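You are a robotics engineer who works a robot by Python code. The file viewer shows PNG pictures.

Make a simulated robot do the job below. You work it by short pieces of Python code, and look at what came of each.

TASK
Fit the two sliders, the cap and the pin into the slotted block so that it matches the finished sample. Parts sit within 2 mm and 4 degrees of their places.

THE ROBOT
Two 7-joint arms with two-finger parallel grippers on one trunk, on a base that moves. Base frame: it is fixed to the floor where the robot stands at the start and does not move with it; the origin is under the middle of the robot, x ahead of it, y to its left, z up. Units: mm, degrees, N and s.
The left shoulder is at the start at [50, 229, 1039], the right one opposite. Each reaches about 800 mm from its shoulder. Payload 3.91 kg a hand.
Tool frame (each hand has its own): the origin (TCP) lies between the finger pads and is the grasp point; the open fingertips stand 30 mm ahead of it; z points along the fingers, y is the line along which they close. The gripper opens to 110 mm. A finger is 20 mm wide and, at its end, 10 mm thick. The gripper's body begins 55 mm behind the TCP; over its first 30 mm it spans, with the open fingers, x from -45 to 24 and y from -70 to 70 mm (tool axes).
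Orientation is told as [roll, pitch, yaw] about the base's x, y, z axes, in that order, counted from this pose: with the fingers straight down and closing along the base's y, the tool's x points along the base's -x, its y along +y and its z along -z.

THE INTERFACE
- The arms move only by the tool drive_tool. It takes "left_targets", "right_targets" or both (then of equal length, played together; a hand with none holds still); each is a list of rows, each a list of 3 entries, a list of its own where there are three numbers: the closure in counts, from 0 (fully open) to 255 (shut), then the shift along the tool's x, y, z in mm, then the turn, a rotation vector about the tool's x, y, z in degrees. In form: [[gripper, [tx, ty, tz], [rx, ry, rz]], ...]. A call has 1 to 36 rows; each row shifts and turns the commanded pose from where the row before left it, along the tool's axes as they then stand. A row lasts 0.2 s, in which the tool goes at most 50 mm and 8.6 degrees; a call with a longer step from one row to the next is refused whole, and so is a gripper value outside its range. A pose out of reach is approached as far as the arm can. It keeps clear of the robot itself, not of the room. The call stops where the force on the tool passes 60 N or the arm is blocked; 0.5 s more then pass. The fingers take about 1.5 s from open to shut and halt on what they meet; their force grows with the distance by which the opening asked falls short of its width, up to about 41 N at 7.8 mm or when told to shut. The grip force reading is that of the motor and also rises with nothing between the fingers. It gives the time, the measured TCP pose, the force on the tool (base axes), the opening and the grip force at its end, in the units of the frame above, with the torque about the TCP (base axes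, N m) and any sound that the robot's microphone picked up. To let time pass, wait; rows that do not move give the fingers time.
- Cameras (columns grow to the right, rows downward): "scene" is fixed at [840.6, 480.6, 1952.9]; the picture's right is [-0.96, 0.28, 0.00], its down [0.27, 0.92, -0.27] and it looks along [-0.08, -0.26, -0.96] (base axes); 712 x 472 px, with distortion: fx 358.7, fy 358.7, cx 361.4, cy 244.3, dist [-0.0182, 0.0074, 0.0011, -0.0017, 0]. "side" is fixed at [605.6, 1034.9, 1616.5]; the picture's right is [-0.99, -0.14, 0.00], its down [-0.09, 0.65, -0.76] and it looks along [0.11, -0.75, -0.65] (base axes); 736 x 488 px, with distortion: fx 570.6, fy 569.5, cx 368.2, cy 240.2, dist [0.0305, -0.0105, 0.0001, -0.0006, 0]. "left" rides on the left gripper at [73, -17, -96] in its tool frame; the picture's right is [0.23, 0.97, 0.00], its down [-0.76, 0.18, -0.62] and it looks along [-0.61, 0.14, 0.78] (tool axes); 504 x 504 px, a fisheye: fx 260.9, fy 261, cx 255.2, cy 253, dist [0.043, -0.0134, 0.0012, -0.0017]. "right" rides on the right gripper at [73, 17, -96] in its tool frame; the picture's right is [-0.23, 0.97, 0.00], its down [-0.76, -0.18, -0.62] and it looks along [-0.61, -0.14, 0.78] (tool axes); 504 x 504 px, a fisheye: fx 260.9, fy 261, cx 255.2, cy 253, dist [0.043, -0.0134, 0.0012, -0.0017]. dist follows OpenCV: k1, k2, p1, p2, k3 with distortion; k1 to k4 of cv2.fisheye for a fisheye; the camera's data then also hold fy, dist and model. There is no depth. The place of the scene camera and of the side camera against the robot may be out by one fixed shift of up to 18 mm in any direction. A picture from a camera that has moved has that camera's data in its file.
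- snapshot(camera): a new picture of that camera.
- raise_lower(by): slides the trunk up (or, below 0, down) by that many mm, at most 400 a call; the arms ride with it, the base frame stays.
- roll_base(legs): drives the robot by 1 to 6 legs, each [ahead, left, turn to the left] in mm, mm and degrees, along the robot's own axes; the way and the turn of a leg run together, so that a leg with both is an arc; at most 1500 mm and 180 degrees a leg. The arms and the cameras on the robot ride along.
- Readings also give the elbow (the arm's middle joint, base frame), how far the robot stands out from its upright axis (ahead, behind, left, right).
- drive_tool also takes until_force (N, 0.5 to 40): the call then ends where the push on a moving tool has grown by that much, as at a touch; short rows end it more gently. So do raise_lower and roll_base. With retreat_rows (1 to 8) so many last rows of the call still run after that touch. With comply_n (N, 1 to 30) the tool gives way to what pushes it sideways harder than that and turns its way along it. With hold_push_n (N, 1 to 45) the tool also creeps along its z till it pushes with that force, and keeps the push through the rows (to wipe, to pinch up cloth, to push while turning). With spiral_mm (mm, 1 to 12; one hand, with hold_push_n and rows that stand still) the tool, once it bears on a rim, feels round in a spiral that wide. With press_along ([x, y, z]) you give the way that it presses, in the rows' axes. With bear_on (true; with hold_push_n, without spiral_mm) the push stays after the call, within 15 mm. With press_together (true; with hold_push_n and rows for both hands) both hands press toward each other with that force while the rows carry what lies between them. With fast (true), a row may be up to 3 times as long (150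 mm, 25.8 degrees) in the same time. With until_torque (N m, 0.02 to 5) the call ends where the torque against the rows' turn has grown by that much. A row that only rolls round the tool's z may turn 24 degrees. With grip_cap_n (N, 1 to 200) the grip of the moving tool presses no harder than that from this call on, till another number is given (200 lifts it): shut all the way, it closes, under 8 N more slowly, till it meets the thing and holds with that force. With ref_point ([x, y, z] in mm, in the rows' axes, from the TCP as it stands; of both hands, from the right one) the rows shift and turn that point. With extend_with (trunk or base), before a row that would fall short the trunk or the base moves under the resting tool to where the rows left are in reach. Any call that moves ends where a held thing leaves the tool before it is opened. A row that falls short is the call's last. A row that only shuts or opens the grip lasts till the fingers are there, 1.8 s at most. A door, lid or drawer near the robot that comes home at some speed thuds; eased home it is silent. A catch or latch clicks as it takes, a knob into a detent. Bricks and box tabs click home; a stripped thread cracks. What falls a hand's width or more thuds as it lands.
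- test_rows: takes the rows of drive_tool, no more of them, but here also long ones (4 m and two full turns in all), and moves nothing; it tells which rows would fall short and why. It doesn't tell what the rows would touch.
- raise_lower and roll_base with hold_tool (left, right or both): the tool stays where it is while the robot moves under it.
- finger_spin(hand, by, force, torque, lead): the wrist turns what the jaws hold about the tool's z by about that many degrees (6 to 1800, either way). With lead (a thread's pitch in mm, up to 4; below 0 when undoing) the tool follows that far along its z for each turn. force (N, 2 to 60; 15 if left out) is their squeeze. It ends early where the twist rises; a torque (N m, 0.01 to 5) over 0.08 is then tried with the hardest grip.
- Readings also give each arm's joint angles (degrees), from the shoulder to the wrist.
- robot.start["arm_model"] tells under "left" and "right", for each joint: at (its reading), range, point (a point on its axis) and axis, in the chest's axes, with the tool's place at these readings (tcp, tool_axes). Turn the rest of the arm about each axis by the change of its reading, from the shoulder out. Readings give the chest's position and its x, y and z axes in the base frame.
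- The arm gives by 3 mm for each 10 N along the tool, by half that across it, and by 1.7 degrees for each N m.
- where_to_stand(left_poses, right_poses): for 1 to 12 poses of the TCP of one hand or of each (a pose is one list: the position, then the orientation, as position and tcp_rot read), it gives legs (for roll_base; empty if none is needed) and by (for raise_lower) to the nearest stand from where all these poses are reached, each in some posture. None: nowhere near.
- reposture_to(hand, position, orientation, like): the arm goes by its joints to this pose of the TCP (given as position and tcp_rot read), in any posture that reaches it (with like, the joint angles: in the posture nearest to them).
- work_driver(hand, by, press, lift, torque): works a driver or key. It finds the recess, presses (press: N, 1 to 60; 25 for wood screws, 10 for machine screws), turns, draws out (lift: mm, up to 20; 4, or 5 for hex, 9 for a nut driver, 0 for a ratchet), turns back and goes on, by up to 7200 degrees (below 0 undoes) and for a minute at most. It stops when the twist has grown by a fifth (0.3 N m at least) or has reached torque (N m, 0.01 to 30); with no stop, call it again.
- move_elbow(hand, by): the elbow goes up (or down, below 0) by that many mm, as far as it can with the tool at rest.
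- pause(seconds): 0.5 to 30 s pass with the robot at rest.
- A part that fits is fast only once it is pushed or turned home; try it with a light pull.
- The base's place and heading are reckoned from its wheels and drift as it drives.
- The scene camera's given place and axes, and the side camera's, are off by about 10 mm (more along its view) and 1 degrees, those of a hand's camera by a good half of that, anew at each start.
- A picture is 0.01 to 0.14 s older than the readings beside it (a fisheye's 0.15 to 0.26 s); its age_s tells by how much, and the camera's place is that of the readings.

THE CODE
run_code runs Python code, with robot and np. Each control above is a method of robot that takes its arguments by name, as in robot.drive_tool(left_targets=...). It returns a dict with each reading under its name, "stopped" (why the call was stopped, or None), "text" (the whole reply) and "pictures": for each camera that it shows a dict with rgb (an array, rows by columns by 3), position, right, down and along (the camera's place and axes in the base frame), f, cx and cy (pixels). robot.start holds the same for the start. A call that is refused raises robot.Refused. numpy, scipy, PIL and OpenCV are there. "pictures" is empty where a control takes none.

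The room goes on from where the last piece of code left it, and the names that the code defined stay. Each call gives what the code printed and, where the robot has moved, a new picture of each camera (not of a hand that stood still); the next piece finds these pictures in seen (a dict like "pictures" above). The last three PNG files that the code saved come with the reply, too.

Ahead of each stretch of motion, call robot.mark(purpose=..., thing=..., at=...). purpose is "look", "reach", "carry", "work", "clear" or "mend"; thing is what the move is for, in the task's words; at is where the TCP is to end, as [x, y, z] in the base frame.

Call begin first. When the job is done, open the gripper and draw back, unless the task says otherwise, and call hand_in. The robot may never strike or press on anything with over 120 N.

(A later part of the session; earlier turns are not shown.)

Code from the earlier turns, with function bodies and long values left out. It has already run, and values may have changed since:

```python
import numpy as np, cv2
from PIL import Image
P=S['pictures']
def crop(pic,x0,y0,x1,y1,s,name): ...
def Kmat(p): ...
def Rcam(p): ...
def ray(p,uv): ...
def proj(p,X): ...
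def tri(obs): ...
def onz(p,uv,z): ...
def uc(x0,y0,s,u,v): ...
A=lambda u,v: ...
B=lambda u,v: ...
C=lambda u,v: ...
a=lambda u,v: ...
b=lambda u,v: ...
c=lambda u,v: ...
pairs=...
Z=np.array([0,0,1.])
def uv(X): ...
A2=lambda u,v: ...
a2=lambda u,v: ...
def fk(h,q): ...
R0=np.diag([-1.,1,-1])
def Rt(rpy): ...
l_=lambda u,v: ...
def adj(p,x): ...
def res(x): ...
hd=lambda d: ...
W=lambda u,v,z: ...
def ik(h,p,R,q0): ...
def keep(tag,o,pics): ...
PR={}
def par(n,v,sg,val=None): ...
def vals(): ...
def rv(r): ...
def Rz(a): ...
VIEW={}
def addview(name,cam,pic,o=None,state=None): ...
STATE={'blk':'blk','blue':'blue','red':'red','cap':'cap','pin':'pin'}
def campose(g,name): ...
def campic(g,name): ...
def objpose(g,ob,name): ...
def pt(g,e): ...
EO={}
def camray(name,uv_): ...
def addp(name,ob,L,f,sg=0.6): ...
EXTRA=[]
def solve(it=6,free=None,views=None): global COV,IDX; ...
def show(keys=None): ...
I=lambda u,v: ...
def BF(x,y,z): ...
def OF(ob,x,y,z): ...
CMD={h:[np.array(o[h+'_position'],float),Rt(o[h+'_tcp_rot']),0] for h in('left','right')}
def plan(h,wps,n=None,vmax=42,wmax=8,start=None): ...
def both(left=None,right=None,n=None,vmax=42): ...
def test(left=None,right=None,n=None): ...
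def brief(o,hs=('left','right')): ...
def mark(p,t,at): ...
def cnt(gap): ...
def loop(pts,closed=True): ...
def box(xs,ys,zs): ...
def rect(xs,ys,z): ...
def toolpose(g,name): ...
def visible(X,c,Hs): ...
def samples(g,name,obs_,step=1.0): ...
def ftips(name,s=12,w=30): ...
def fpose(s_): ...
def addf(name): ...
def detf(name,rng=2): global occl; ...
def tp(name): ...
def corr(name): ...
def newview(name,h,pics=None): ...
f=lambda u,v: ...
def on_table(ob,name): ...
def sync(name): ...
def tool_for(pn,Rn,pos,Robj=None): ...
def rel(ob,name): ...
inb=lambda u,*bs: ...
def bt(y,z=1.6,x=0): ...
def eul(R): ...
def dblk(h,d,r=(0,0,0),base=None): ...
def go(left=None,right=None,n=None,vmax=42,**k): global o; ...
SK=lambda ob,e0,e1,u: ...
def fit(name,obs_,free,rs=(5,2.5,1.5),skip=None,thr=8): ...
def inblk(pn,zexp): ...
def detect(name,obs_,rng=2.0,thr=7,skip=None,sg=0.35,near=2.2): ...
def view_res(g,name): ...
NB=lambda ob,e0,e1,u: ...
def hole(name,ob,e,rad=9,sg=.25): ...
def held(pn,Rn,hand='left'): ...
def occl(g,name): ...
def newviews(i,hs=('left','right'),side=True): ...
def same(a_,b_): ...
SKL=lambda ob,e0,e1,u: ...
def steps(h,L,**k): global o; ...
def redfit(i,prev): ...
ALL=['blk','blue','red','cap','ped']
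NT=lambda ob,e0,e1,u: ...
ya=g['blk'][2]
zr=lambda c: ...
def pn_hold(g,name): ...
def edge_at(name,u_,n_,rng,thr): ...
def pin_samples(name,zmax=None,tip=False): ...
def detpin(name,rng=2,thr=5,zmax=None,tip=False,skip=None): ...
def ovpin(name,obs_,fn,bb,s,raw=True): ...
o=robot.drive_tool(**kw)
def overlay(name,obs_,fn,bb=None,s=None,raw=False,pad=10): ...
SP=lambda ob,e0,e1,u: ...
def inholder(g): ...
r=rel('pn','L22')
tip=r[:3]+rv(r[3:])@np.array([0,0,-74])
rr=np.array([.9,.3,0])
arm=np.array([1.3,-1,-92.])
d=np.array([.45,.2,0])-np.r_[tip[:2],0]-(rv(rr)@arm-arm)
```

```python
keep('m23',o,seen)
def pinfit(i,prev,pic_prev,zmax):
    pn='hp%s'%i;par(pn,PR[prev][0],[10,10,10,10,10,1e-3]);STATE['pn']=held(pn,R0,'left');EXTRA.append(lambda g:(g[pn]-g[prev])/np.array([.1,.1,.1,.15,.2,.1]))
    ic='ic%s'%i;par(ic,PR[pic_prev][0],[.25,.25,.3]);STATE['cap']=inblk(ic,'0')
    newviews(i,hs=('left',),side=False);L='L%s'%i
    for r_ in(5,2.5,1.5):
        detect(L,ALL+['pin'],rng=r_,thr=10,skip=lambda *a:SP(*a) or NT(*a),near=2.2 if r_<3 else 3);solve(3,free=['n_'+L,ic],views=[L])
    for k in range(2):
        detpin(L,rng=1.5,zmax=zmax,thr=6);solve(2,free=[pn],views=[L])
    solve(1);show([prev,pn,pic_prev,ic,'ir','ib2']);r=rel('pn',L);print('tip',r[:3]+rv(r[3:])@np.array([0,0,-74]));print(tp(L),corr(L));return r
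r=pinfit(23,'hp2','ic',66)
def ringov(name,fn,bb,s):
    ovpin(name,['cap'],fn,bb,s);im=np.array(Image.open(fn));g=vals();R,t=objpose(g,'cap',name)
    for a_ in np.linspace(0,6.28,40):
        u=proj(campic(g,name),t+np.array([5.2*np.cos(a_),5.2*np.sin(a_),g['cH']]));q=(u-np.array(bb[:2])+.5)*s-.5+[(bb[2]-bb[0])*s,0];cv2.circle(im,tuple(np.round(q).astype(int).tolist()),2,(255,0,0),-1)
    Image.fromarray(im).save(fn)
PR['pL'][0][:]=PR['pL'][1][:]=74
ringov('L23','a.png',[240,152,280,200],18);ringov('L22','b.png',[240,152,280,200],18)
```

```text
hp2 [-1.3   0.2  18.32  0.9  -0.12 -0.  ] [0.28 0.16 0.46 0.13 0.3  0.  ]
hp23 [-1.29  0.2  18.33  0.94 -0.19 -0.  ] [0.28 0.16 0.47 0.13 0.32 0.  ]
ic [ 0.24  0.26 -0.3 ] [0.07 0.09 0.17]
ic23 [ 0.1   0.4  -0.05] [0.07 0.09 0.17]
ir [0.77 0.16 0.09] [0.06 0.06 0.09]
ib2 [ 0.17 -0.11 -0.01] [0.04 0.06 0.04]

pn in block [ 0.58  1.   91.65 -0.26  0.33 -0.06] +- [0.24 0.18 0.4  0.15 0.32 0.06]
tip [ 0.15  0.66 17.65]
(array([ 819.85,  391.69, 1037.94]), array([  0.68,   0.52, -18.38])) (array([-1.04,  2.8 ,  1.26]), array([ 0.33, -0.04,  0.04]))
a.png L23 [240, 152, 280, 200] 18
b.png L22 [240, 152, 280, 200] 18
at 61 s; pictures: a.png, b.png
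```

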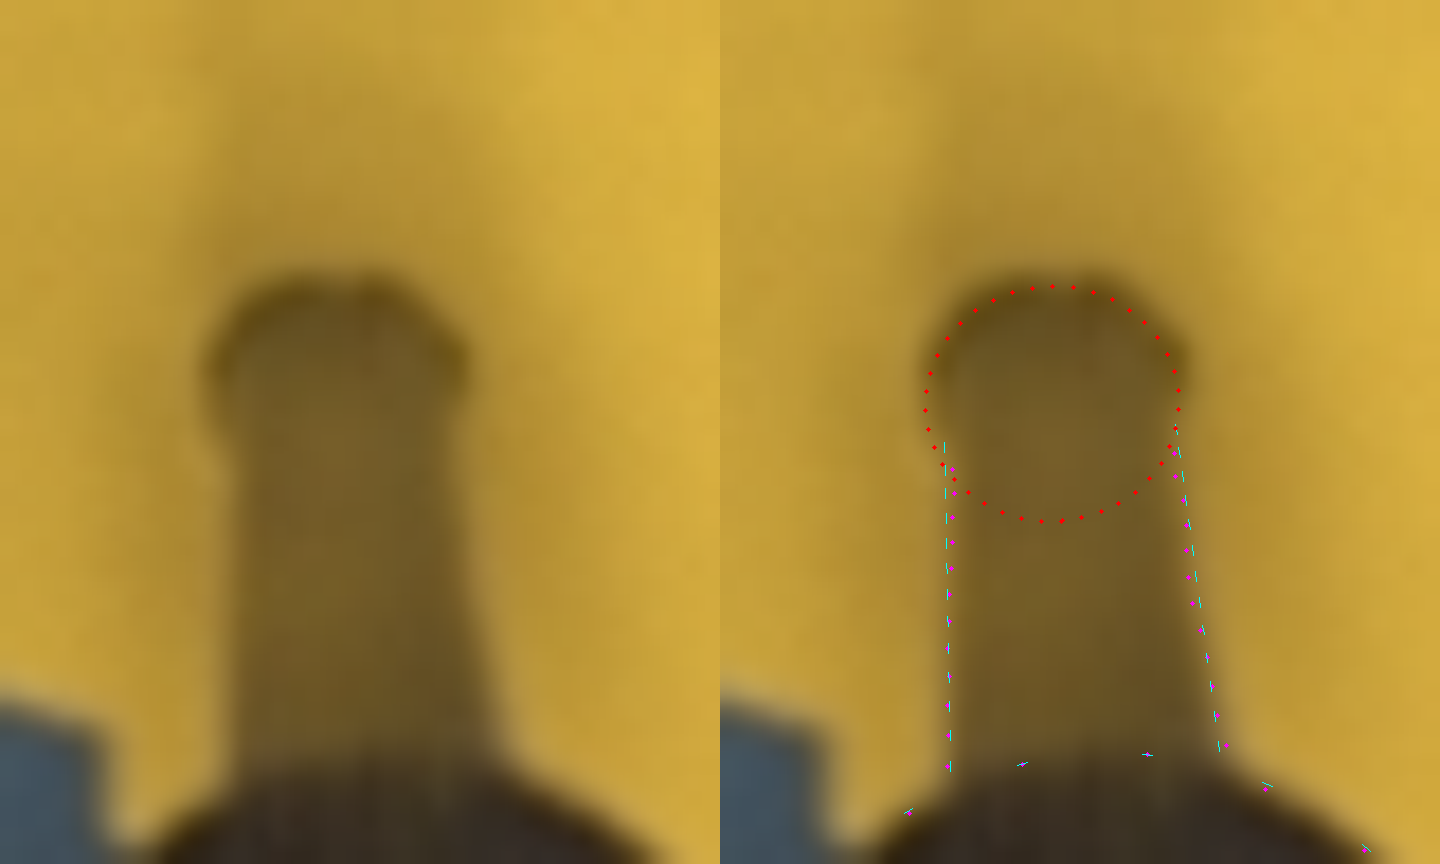

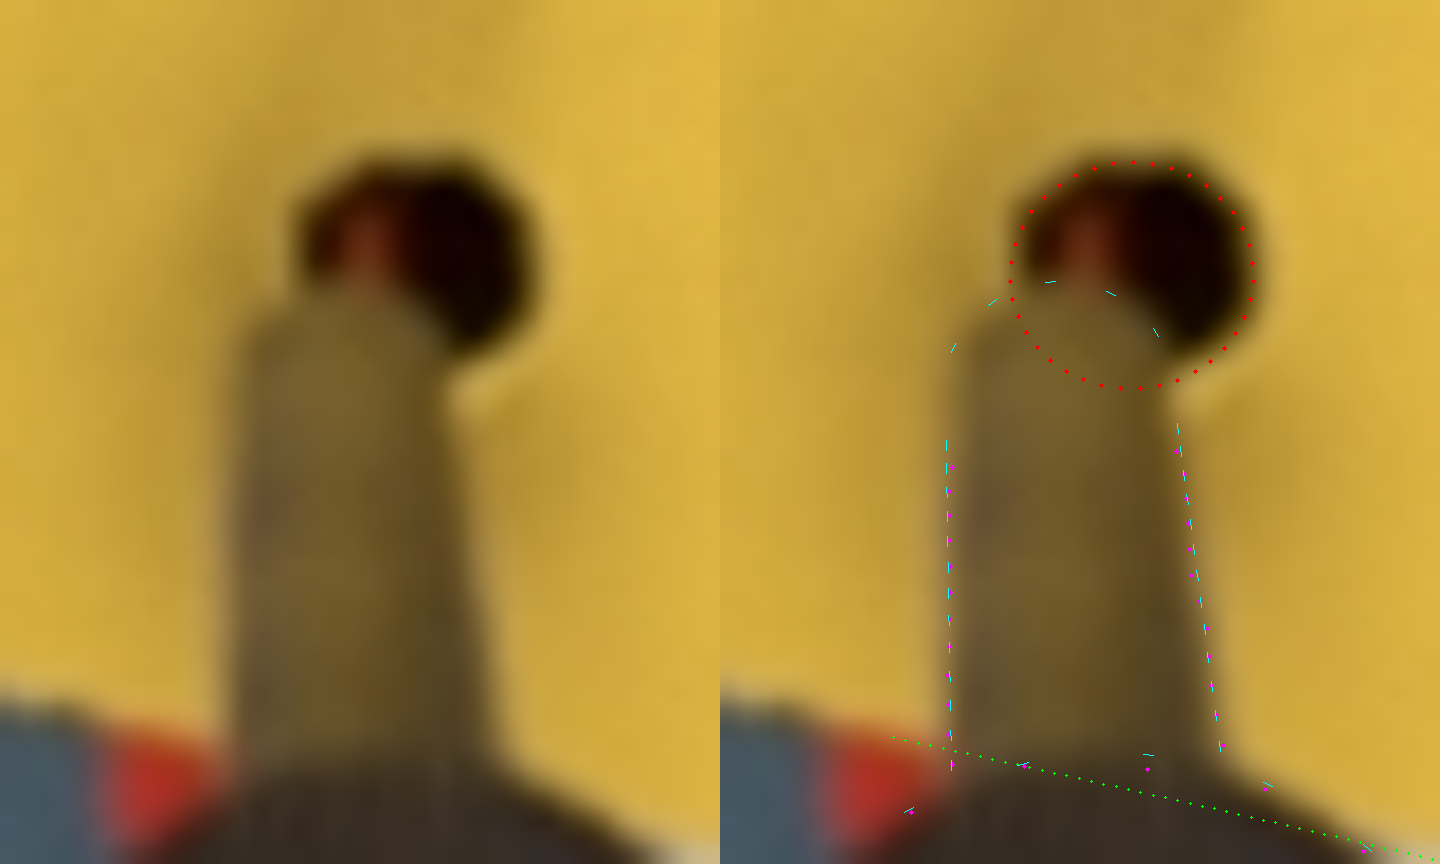

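```python
CMD['left'][0]=CMD['left'][0]-2.0*Z
L=[[.2,-.2,0],[.15,-.2,-.3],[.1,-.1,-.6],[0,0,-1.2],[0,0,-2],[0,0,-2.5],[0,0,-2.5],[0,0,-2.5],[0,0,-3.5],[-.15,-.05,-4.5],[-.15,-.1,-4.5],[-.05,0,-4],[0,0,-3],[0,0,-3],[0,0,-4.5],[0,0,-4.5],[0,0,-4],[0,0,-3],[0,0,-2.5],[0,0,-2],[0,0,-1.5],[0,0,-1.2],[0,0,-1]]
print(np.sum(L,0));steps('left',L,until_force=6)
```

```text
[  0.1   -0.65 -58.3 ]
 in block axes: pos [-0.5  -0.35 56.06] F [ 0.69 -0.82  1.3 ] T [-0.02 -0.03  0.  ]
t 66.0 stopped stopped in row 23 (left hand): the force on the tool changed by as much as was asked; the commanded pose now lies on the row's line, as far along as the tool got chest z 1039.0
left [819.6, 390.8, 984.0] [0.9, 0.3, -18.3] F [0.4, -1.0, 1.3] T [-0.03, -0.02, 0.0] gap 20.7 41.4 [110.7, 44.5, -90.8, 106.7, -72.0, 99.6, -116.8]
left joints allow a turn about the tool's z of: [50.0, -310.0]
stopped in row 23 (left hand): the force on the tool changed by as much as was asked; the commanded pose now lies on the row's line, as far along as the tool got
at 66 s; pictures: scene, left, side
```

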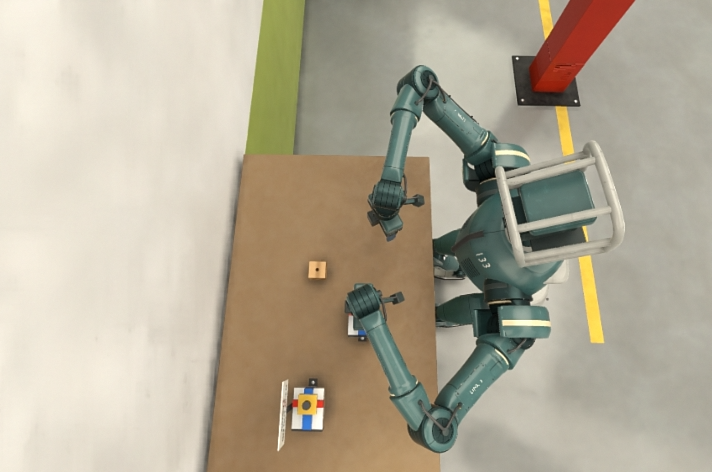

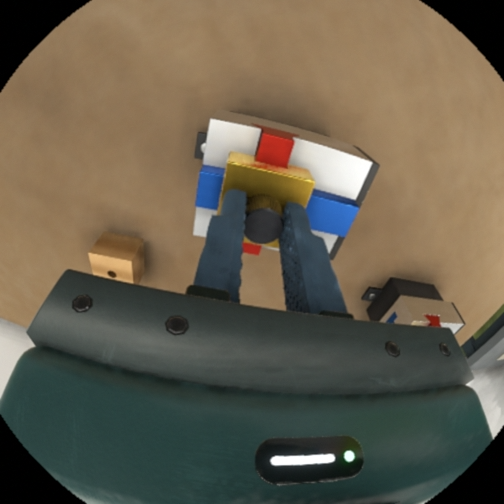

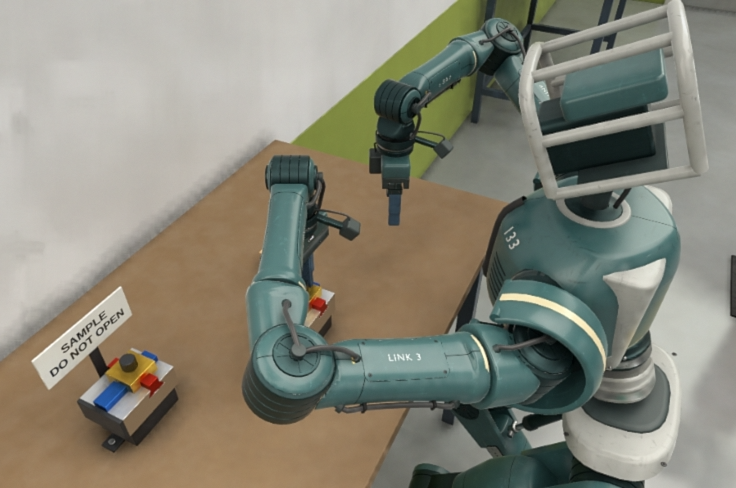

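```python
keep('m24',o,seen)
par('ir2',PR['ir'][0],[.7,.3,.3]);STATE['red']=inblk('ir2','-dd');par('ib3',PR['ib2'][0],[.3,.3,.2]);STATE['blue']=inblk('ib3','-D')
r=pinfit(24,'hp23','ic23',17);show(['ir2','ib3','cH','ph'])
ovpin('L24',ALL,'a.png',[190,110,340,265],6)
# the sample, in the side camera
g=vals();cp=campic(g,'sd0');c0=campic(g,'sc0')
Sx=[tri([(c0,pairs[k][0]),(cp,pairs[k][1])])[0] for k in['s1','s2','s3','s4','s_pin']];print(np.array(Sx),Sx[4][2]-np.mean([s[2] for s in Sx[:4]]))
```

```text
hp23 [-1.28  0.19 18.34  0.98 -0.02 -0.  ] [0.27 0.16 0.45 0.13 0.29 0.  ]
hp24 [-1.27  0.16 18.35  0.98  0.07 -0.  ] [0.27 0.16 0.46 0.19 0.32 0.  ]
ic23 [ 0.12  0.4  -0.05] [0.07 0.09 0.17]
ic24 [ 0.45  0.22 -0.22] [0.07 0.08 0.15]
ir [0.77 0.16 0.09] [0.05 0.06 0.09]
ib2 [ 0.18 -0.11 -0.01] [0.04 0.06 0.04]

pn in block [ 0.15  0.36 37.08 -0.27  0.27 -0.  ] +- [0.22 0.13 0.36 0.2  0.33 0.06]
tip [ -0.2    0.02 -36.92]
(array([819.18, 391.27, 983.37]), array([  0.72,   0.2 , -18.33])) (array([-0.48,  2.57,  0.6 ]), array([ 0.3 ,  0.28, -0.02]))
ir2 [ 0.03  0.15 -0.02] [0.1  0.1  0.14]
ib3 [ 0.12 -0.17  0.08] [0.06 0.08 0.07]
cH 19.86(0.09)  ph 15.66(0.14)  
a.png L24 [190, 110, 340, 265] 6
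[[1054.86  526.22  927.56]
 [ 978.17  551.12  927.91]
 [1008.47  646.07  928.73]
 [1085.92  620.99  926.89]
 [1028.49  574.86  964.05]] 36.28160411434317
at 66 s; pictures: a.png
```

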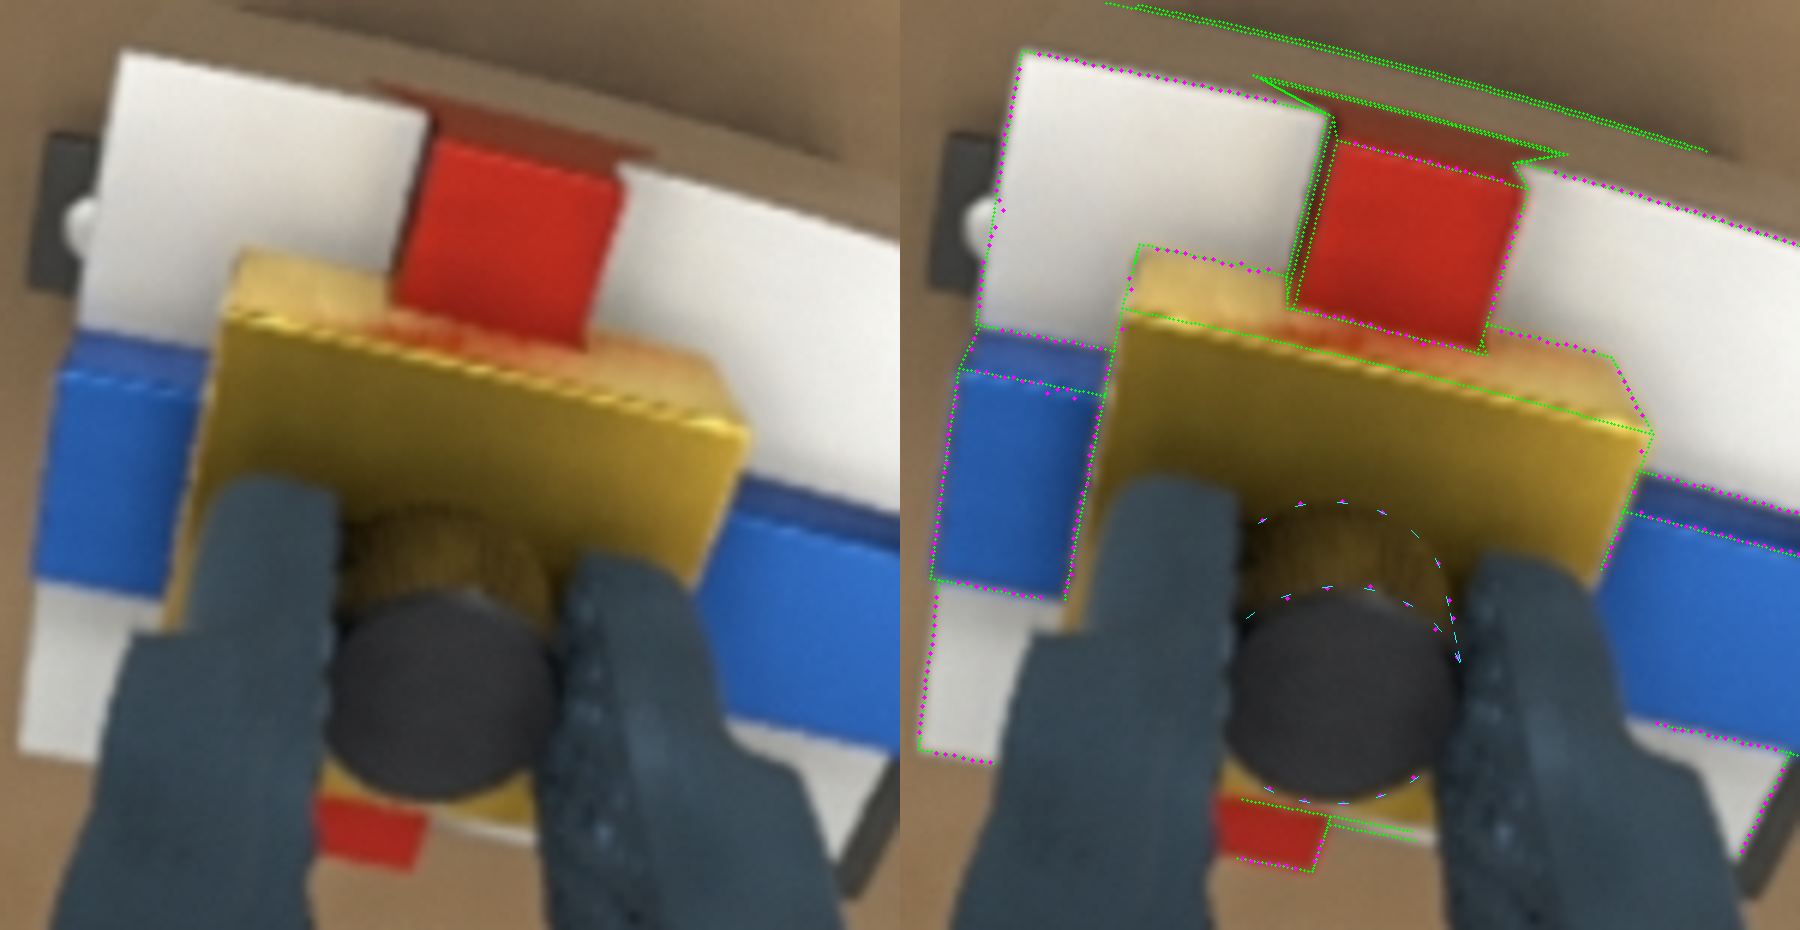

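```python
steps('left',[[0,-.1,-1.5],[0,-.1,-1.5],[0,0,-1.2],[0,0,-1],[0,0,-.8]],until_force=15)
```

```text
in block axes: pos [-0.57 -0.46 55.96] F [-0.16 -0.16 12.6 ] T [-0.18 -0.07  0.03]
t 67.3 stopped None chest z 1038.5
left [819.5, 390.7, 983.9] [0.7, 0.0, -18.4] F [-0.2, -0.1, 12.6] T [-0.19, -0.01, 0.03] gap 20.7 41.0 [110.5, 44.6, -90.7, 106.8, -72.2, 99.6, -116.9]
left joints allow a turn about the tool's z of: [50.0, -310.0]
at 67 s; pictures: scene, side
```

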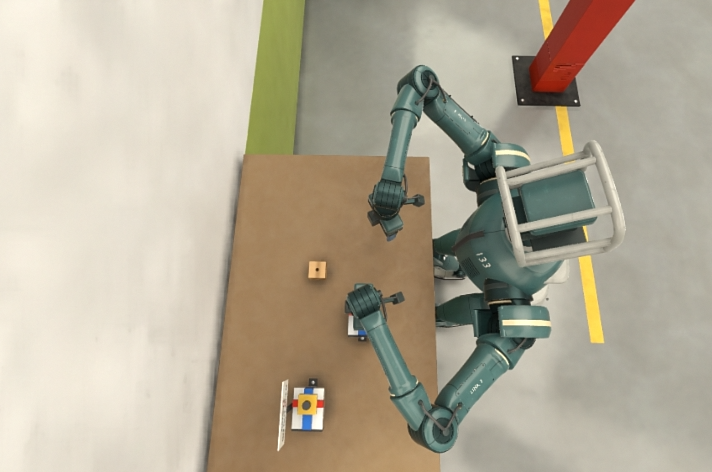

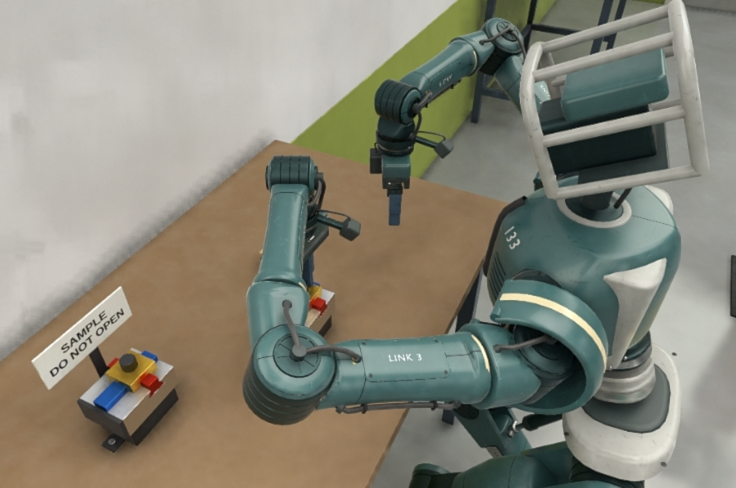

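```python
keep('m25',o,seen);seen=dict(seen);seen['left']=robot.snapshot(camera='left')['pictures']['left']
r=pinfit(25,'hp24','ic24',17);rel('pn','L24')
```

```text
hp24 [-1.27  0.17 18.35  1.01  0.25 -0.  ] [0.27 0.16 0.44 0.19 0.3  0.  ]
hp25 [-1.29  0.2  18.33  0.98  0.34  0.  ] [0.27 0.16 0.45 0.23 0.33 0.  ]
ic24 [ 0.46  0.21 -0.22] [0.06 0.08 0.14]
ic25 [ 0.47  0.19 -0.42] [0.06 0.08 0.14]
ir [0.79 0.16 0.09] [0.05 0.06 0.09]
ib2 [ 0.18 -0.12 -0.01] [0.04 0.06 0.04]

pn in block [ 0.11  0.38 37.04 -0.39  0.31 -0.06] +- [0.21 0.12 0.35 0.24 0.33 0.05]
tip [ -0.28  -0.12 -36.96]
(array([819.04, 391.3 , 983.33]), array([  0.59,  -0.03, -18.38])) (array([-0.4 ,  2.35, -5.36]), array([0.43, 0.51, 0.03]))
pn in block [ 0.18  0.35 37.08 -0.27  0.46  0.01] +- [0.21 0.12 0.35 0.19 0.3  0.05]
at 67 s; pictures: none, as the robot has not moved
```

```python
end_=BF(-15,70,165)
mark('clear','pin',end_)
p1=CMD['left'][0]+4.5*Z;R_=CMD['left'][1]
rows,e_=plan('left',[(p1+30*Z,eul(R_),cnt(70)),(end_,ya,cnt(100))],n=8,start=[p1,R_,cnt(42)])
o=robot.drive_tool(left_targets=[[255,(R_.T@(4.5*Z)).tolist(),[0,0,0]],zr(cnt(42))]+rows);CMD['left']=e_;brief(o)
```

```text
t 70.1 stopped None chest z 1039.1
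left [828.8, 461.3, 1093.5] [-0.3, 0.0, -18.5] F [0.4, 0.5, 0.1] T [0.01, -0.01, 0.01] gap 97.9 0.1 [131.8, 50.2, -99.9, 97.7, -59.9, 108.1, -130.2]
right [693.3, 177.7, 1003.8] [0.1, 0.1, 8.4] F [-0.9, 0.4, 0.2] T [0.01, 0.05, -0.03] gap 78.4 0.1 [124.0, 27.4, -98.9, 108.8, -59.2, 87.6, -128.1]
left joints allow a turn about the tool's z of: [40.0, -320.0]
at 70 s; pictures: scene, left, side
```

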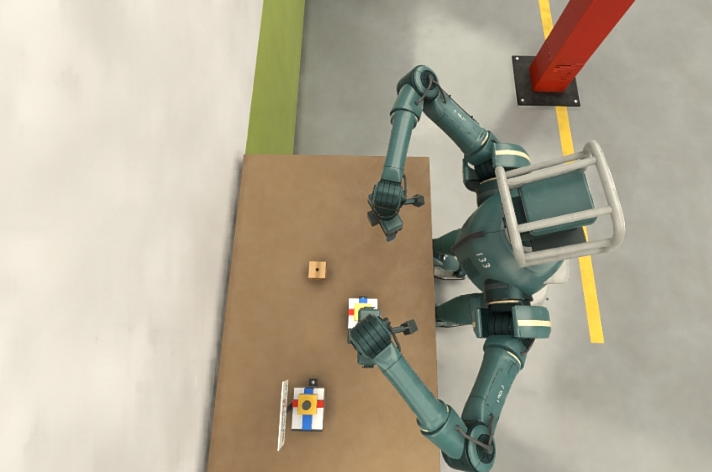

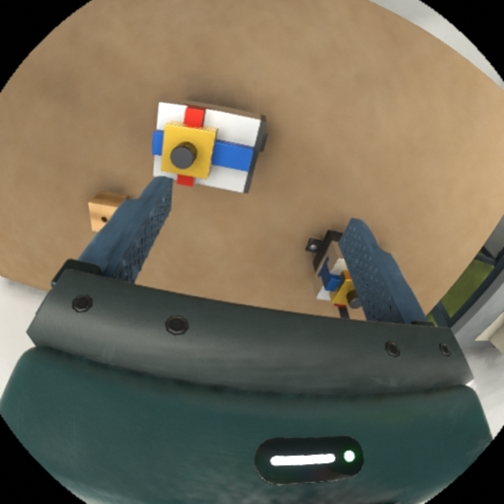

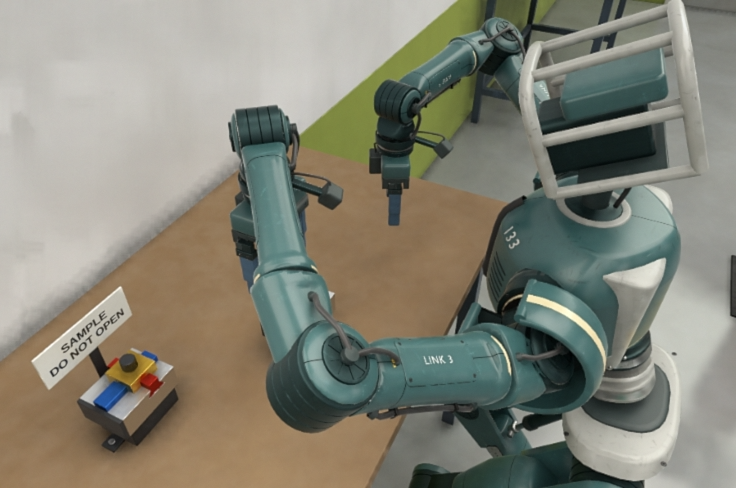

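```python
def pnb(pn):
    def f(g,name):
        Rb,tb=objpose(g,'blk',name);return Rb,tb+Rb@g[pn]
    return f
for k in['fb','fr','fc','sb','sr_','sc_']:par('z'+k,[0,0,0],[1.5,1.5,1.5])
par('fp',[0,0,37],[.4,.4,3]);par('sp',[0,0,37],[.4,.4,3])
STATE.update(blue=inblk('zfb','-D'),red=inblk('zfr','-dd'),cap=inblk('zfc','0'),pn=pnb('fp'))
newviews(26,hs=('left',),side=False)
for r_ in(3,2,1.5):
    detect('L26',ALL,rng=r_,thr=10,skip=NT);detpin('L26',rng=1.5,zmax=17);solve(3,free=['n_L26','zfb','zfr','zfc','fp'],views=['L26'])
show(['zfb','zfr','zfc','fp'])
par('smp',[1028.5,574.7,-18.3],[5,5,3])
st=dict(blk='smp',blue=inblk('zsb','-D'),red=inblk('zsr_','-dd'),cap=inblk('zsc_','0'),pn=pnb('sp'),ped=STATE['ped'],pin='pin')
addview('Ssd','side',P['side'],state=st);addview('SL','left',VIEW['L22']['pic'],VIEW['L22']['o'],state=st);addview('SL1','left',VIEW['L1']['pic'],VIEW['L1']['o'],state=st)
for a_,b_ in(('SL','L22'),('SL1','L1')):PR['n_'+a_][0]=PR['n_'+b_][0].copy();PR['n_'+a_][1]=PR['n_'+b_][0].copy()
for r_ in(2,1.5,1.2):
    for n in['Ssd','SL','SL1']:
        detect(n,ALL,rng=r_,thr=10,skip=NT)
        if n!='SL':detpin(n,rng=r_,zmax=17)
    solve(3,free=['smp','n_SL','n_SL1','zsb','zsr_','zsc_','sp'],views=['Ssd','SL','SL1'])
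show(['zsb','zsr_','zsc_','sp'])
ovpin('L26',ALL,'a.png',[142,92,275,200],6);ovpin('Ssd',ALL,'b.png',[72,340,185,440],7)
```

```text
zfb [ 0.21 -0.18  0.19] [0.15 0.11 0.2 ]
zfr [0.02 0.15 0.09] [0.12 0.21 0.35]
zfc [0.12 0.32 0.17] [0.12 0.15 0.29]
fp [ 0.18  0.21 37.22] [0.27 0.19 0.77]

zsb [-0.21 -0.36 -0.77] [0.28 0.17 0.36]
zsr_ [-0.22  0.01 -0.07] [0.22 0.71 1.23]
zsc_ [0.66 0.09 0.43] [0.14 0.13 0.31]
sp [ 0.14  0.19 37.36] [0.21 0.14 0.24]

a.png L26 [142, 92, 275, 200] 6
b.png Ssd [72, 340, 185, 440] 7
at 70 s; pictures: a.png, b.png
```

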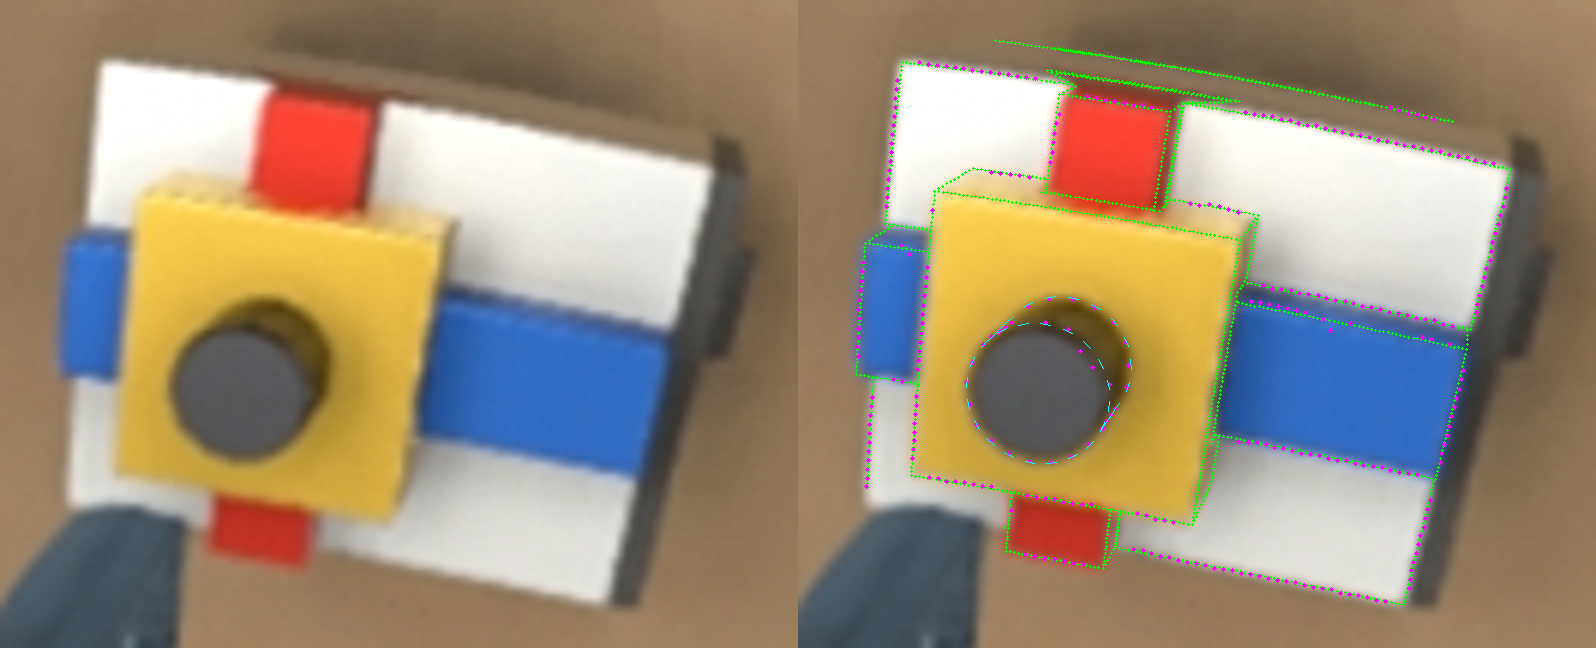

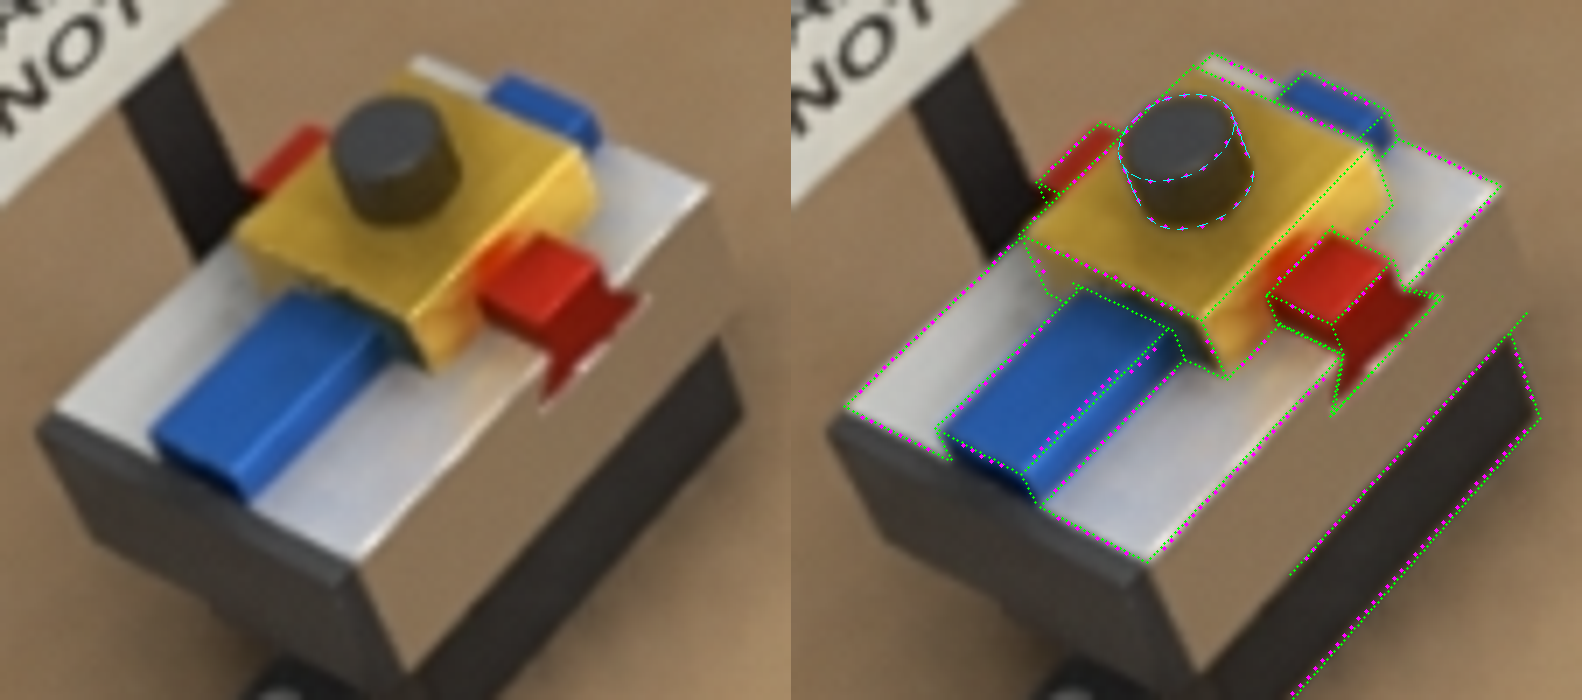

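Request:
hand_in()

```text
Handed in.
```

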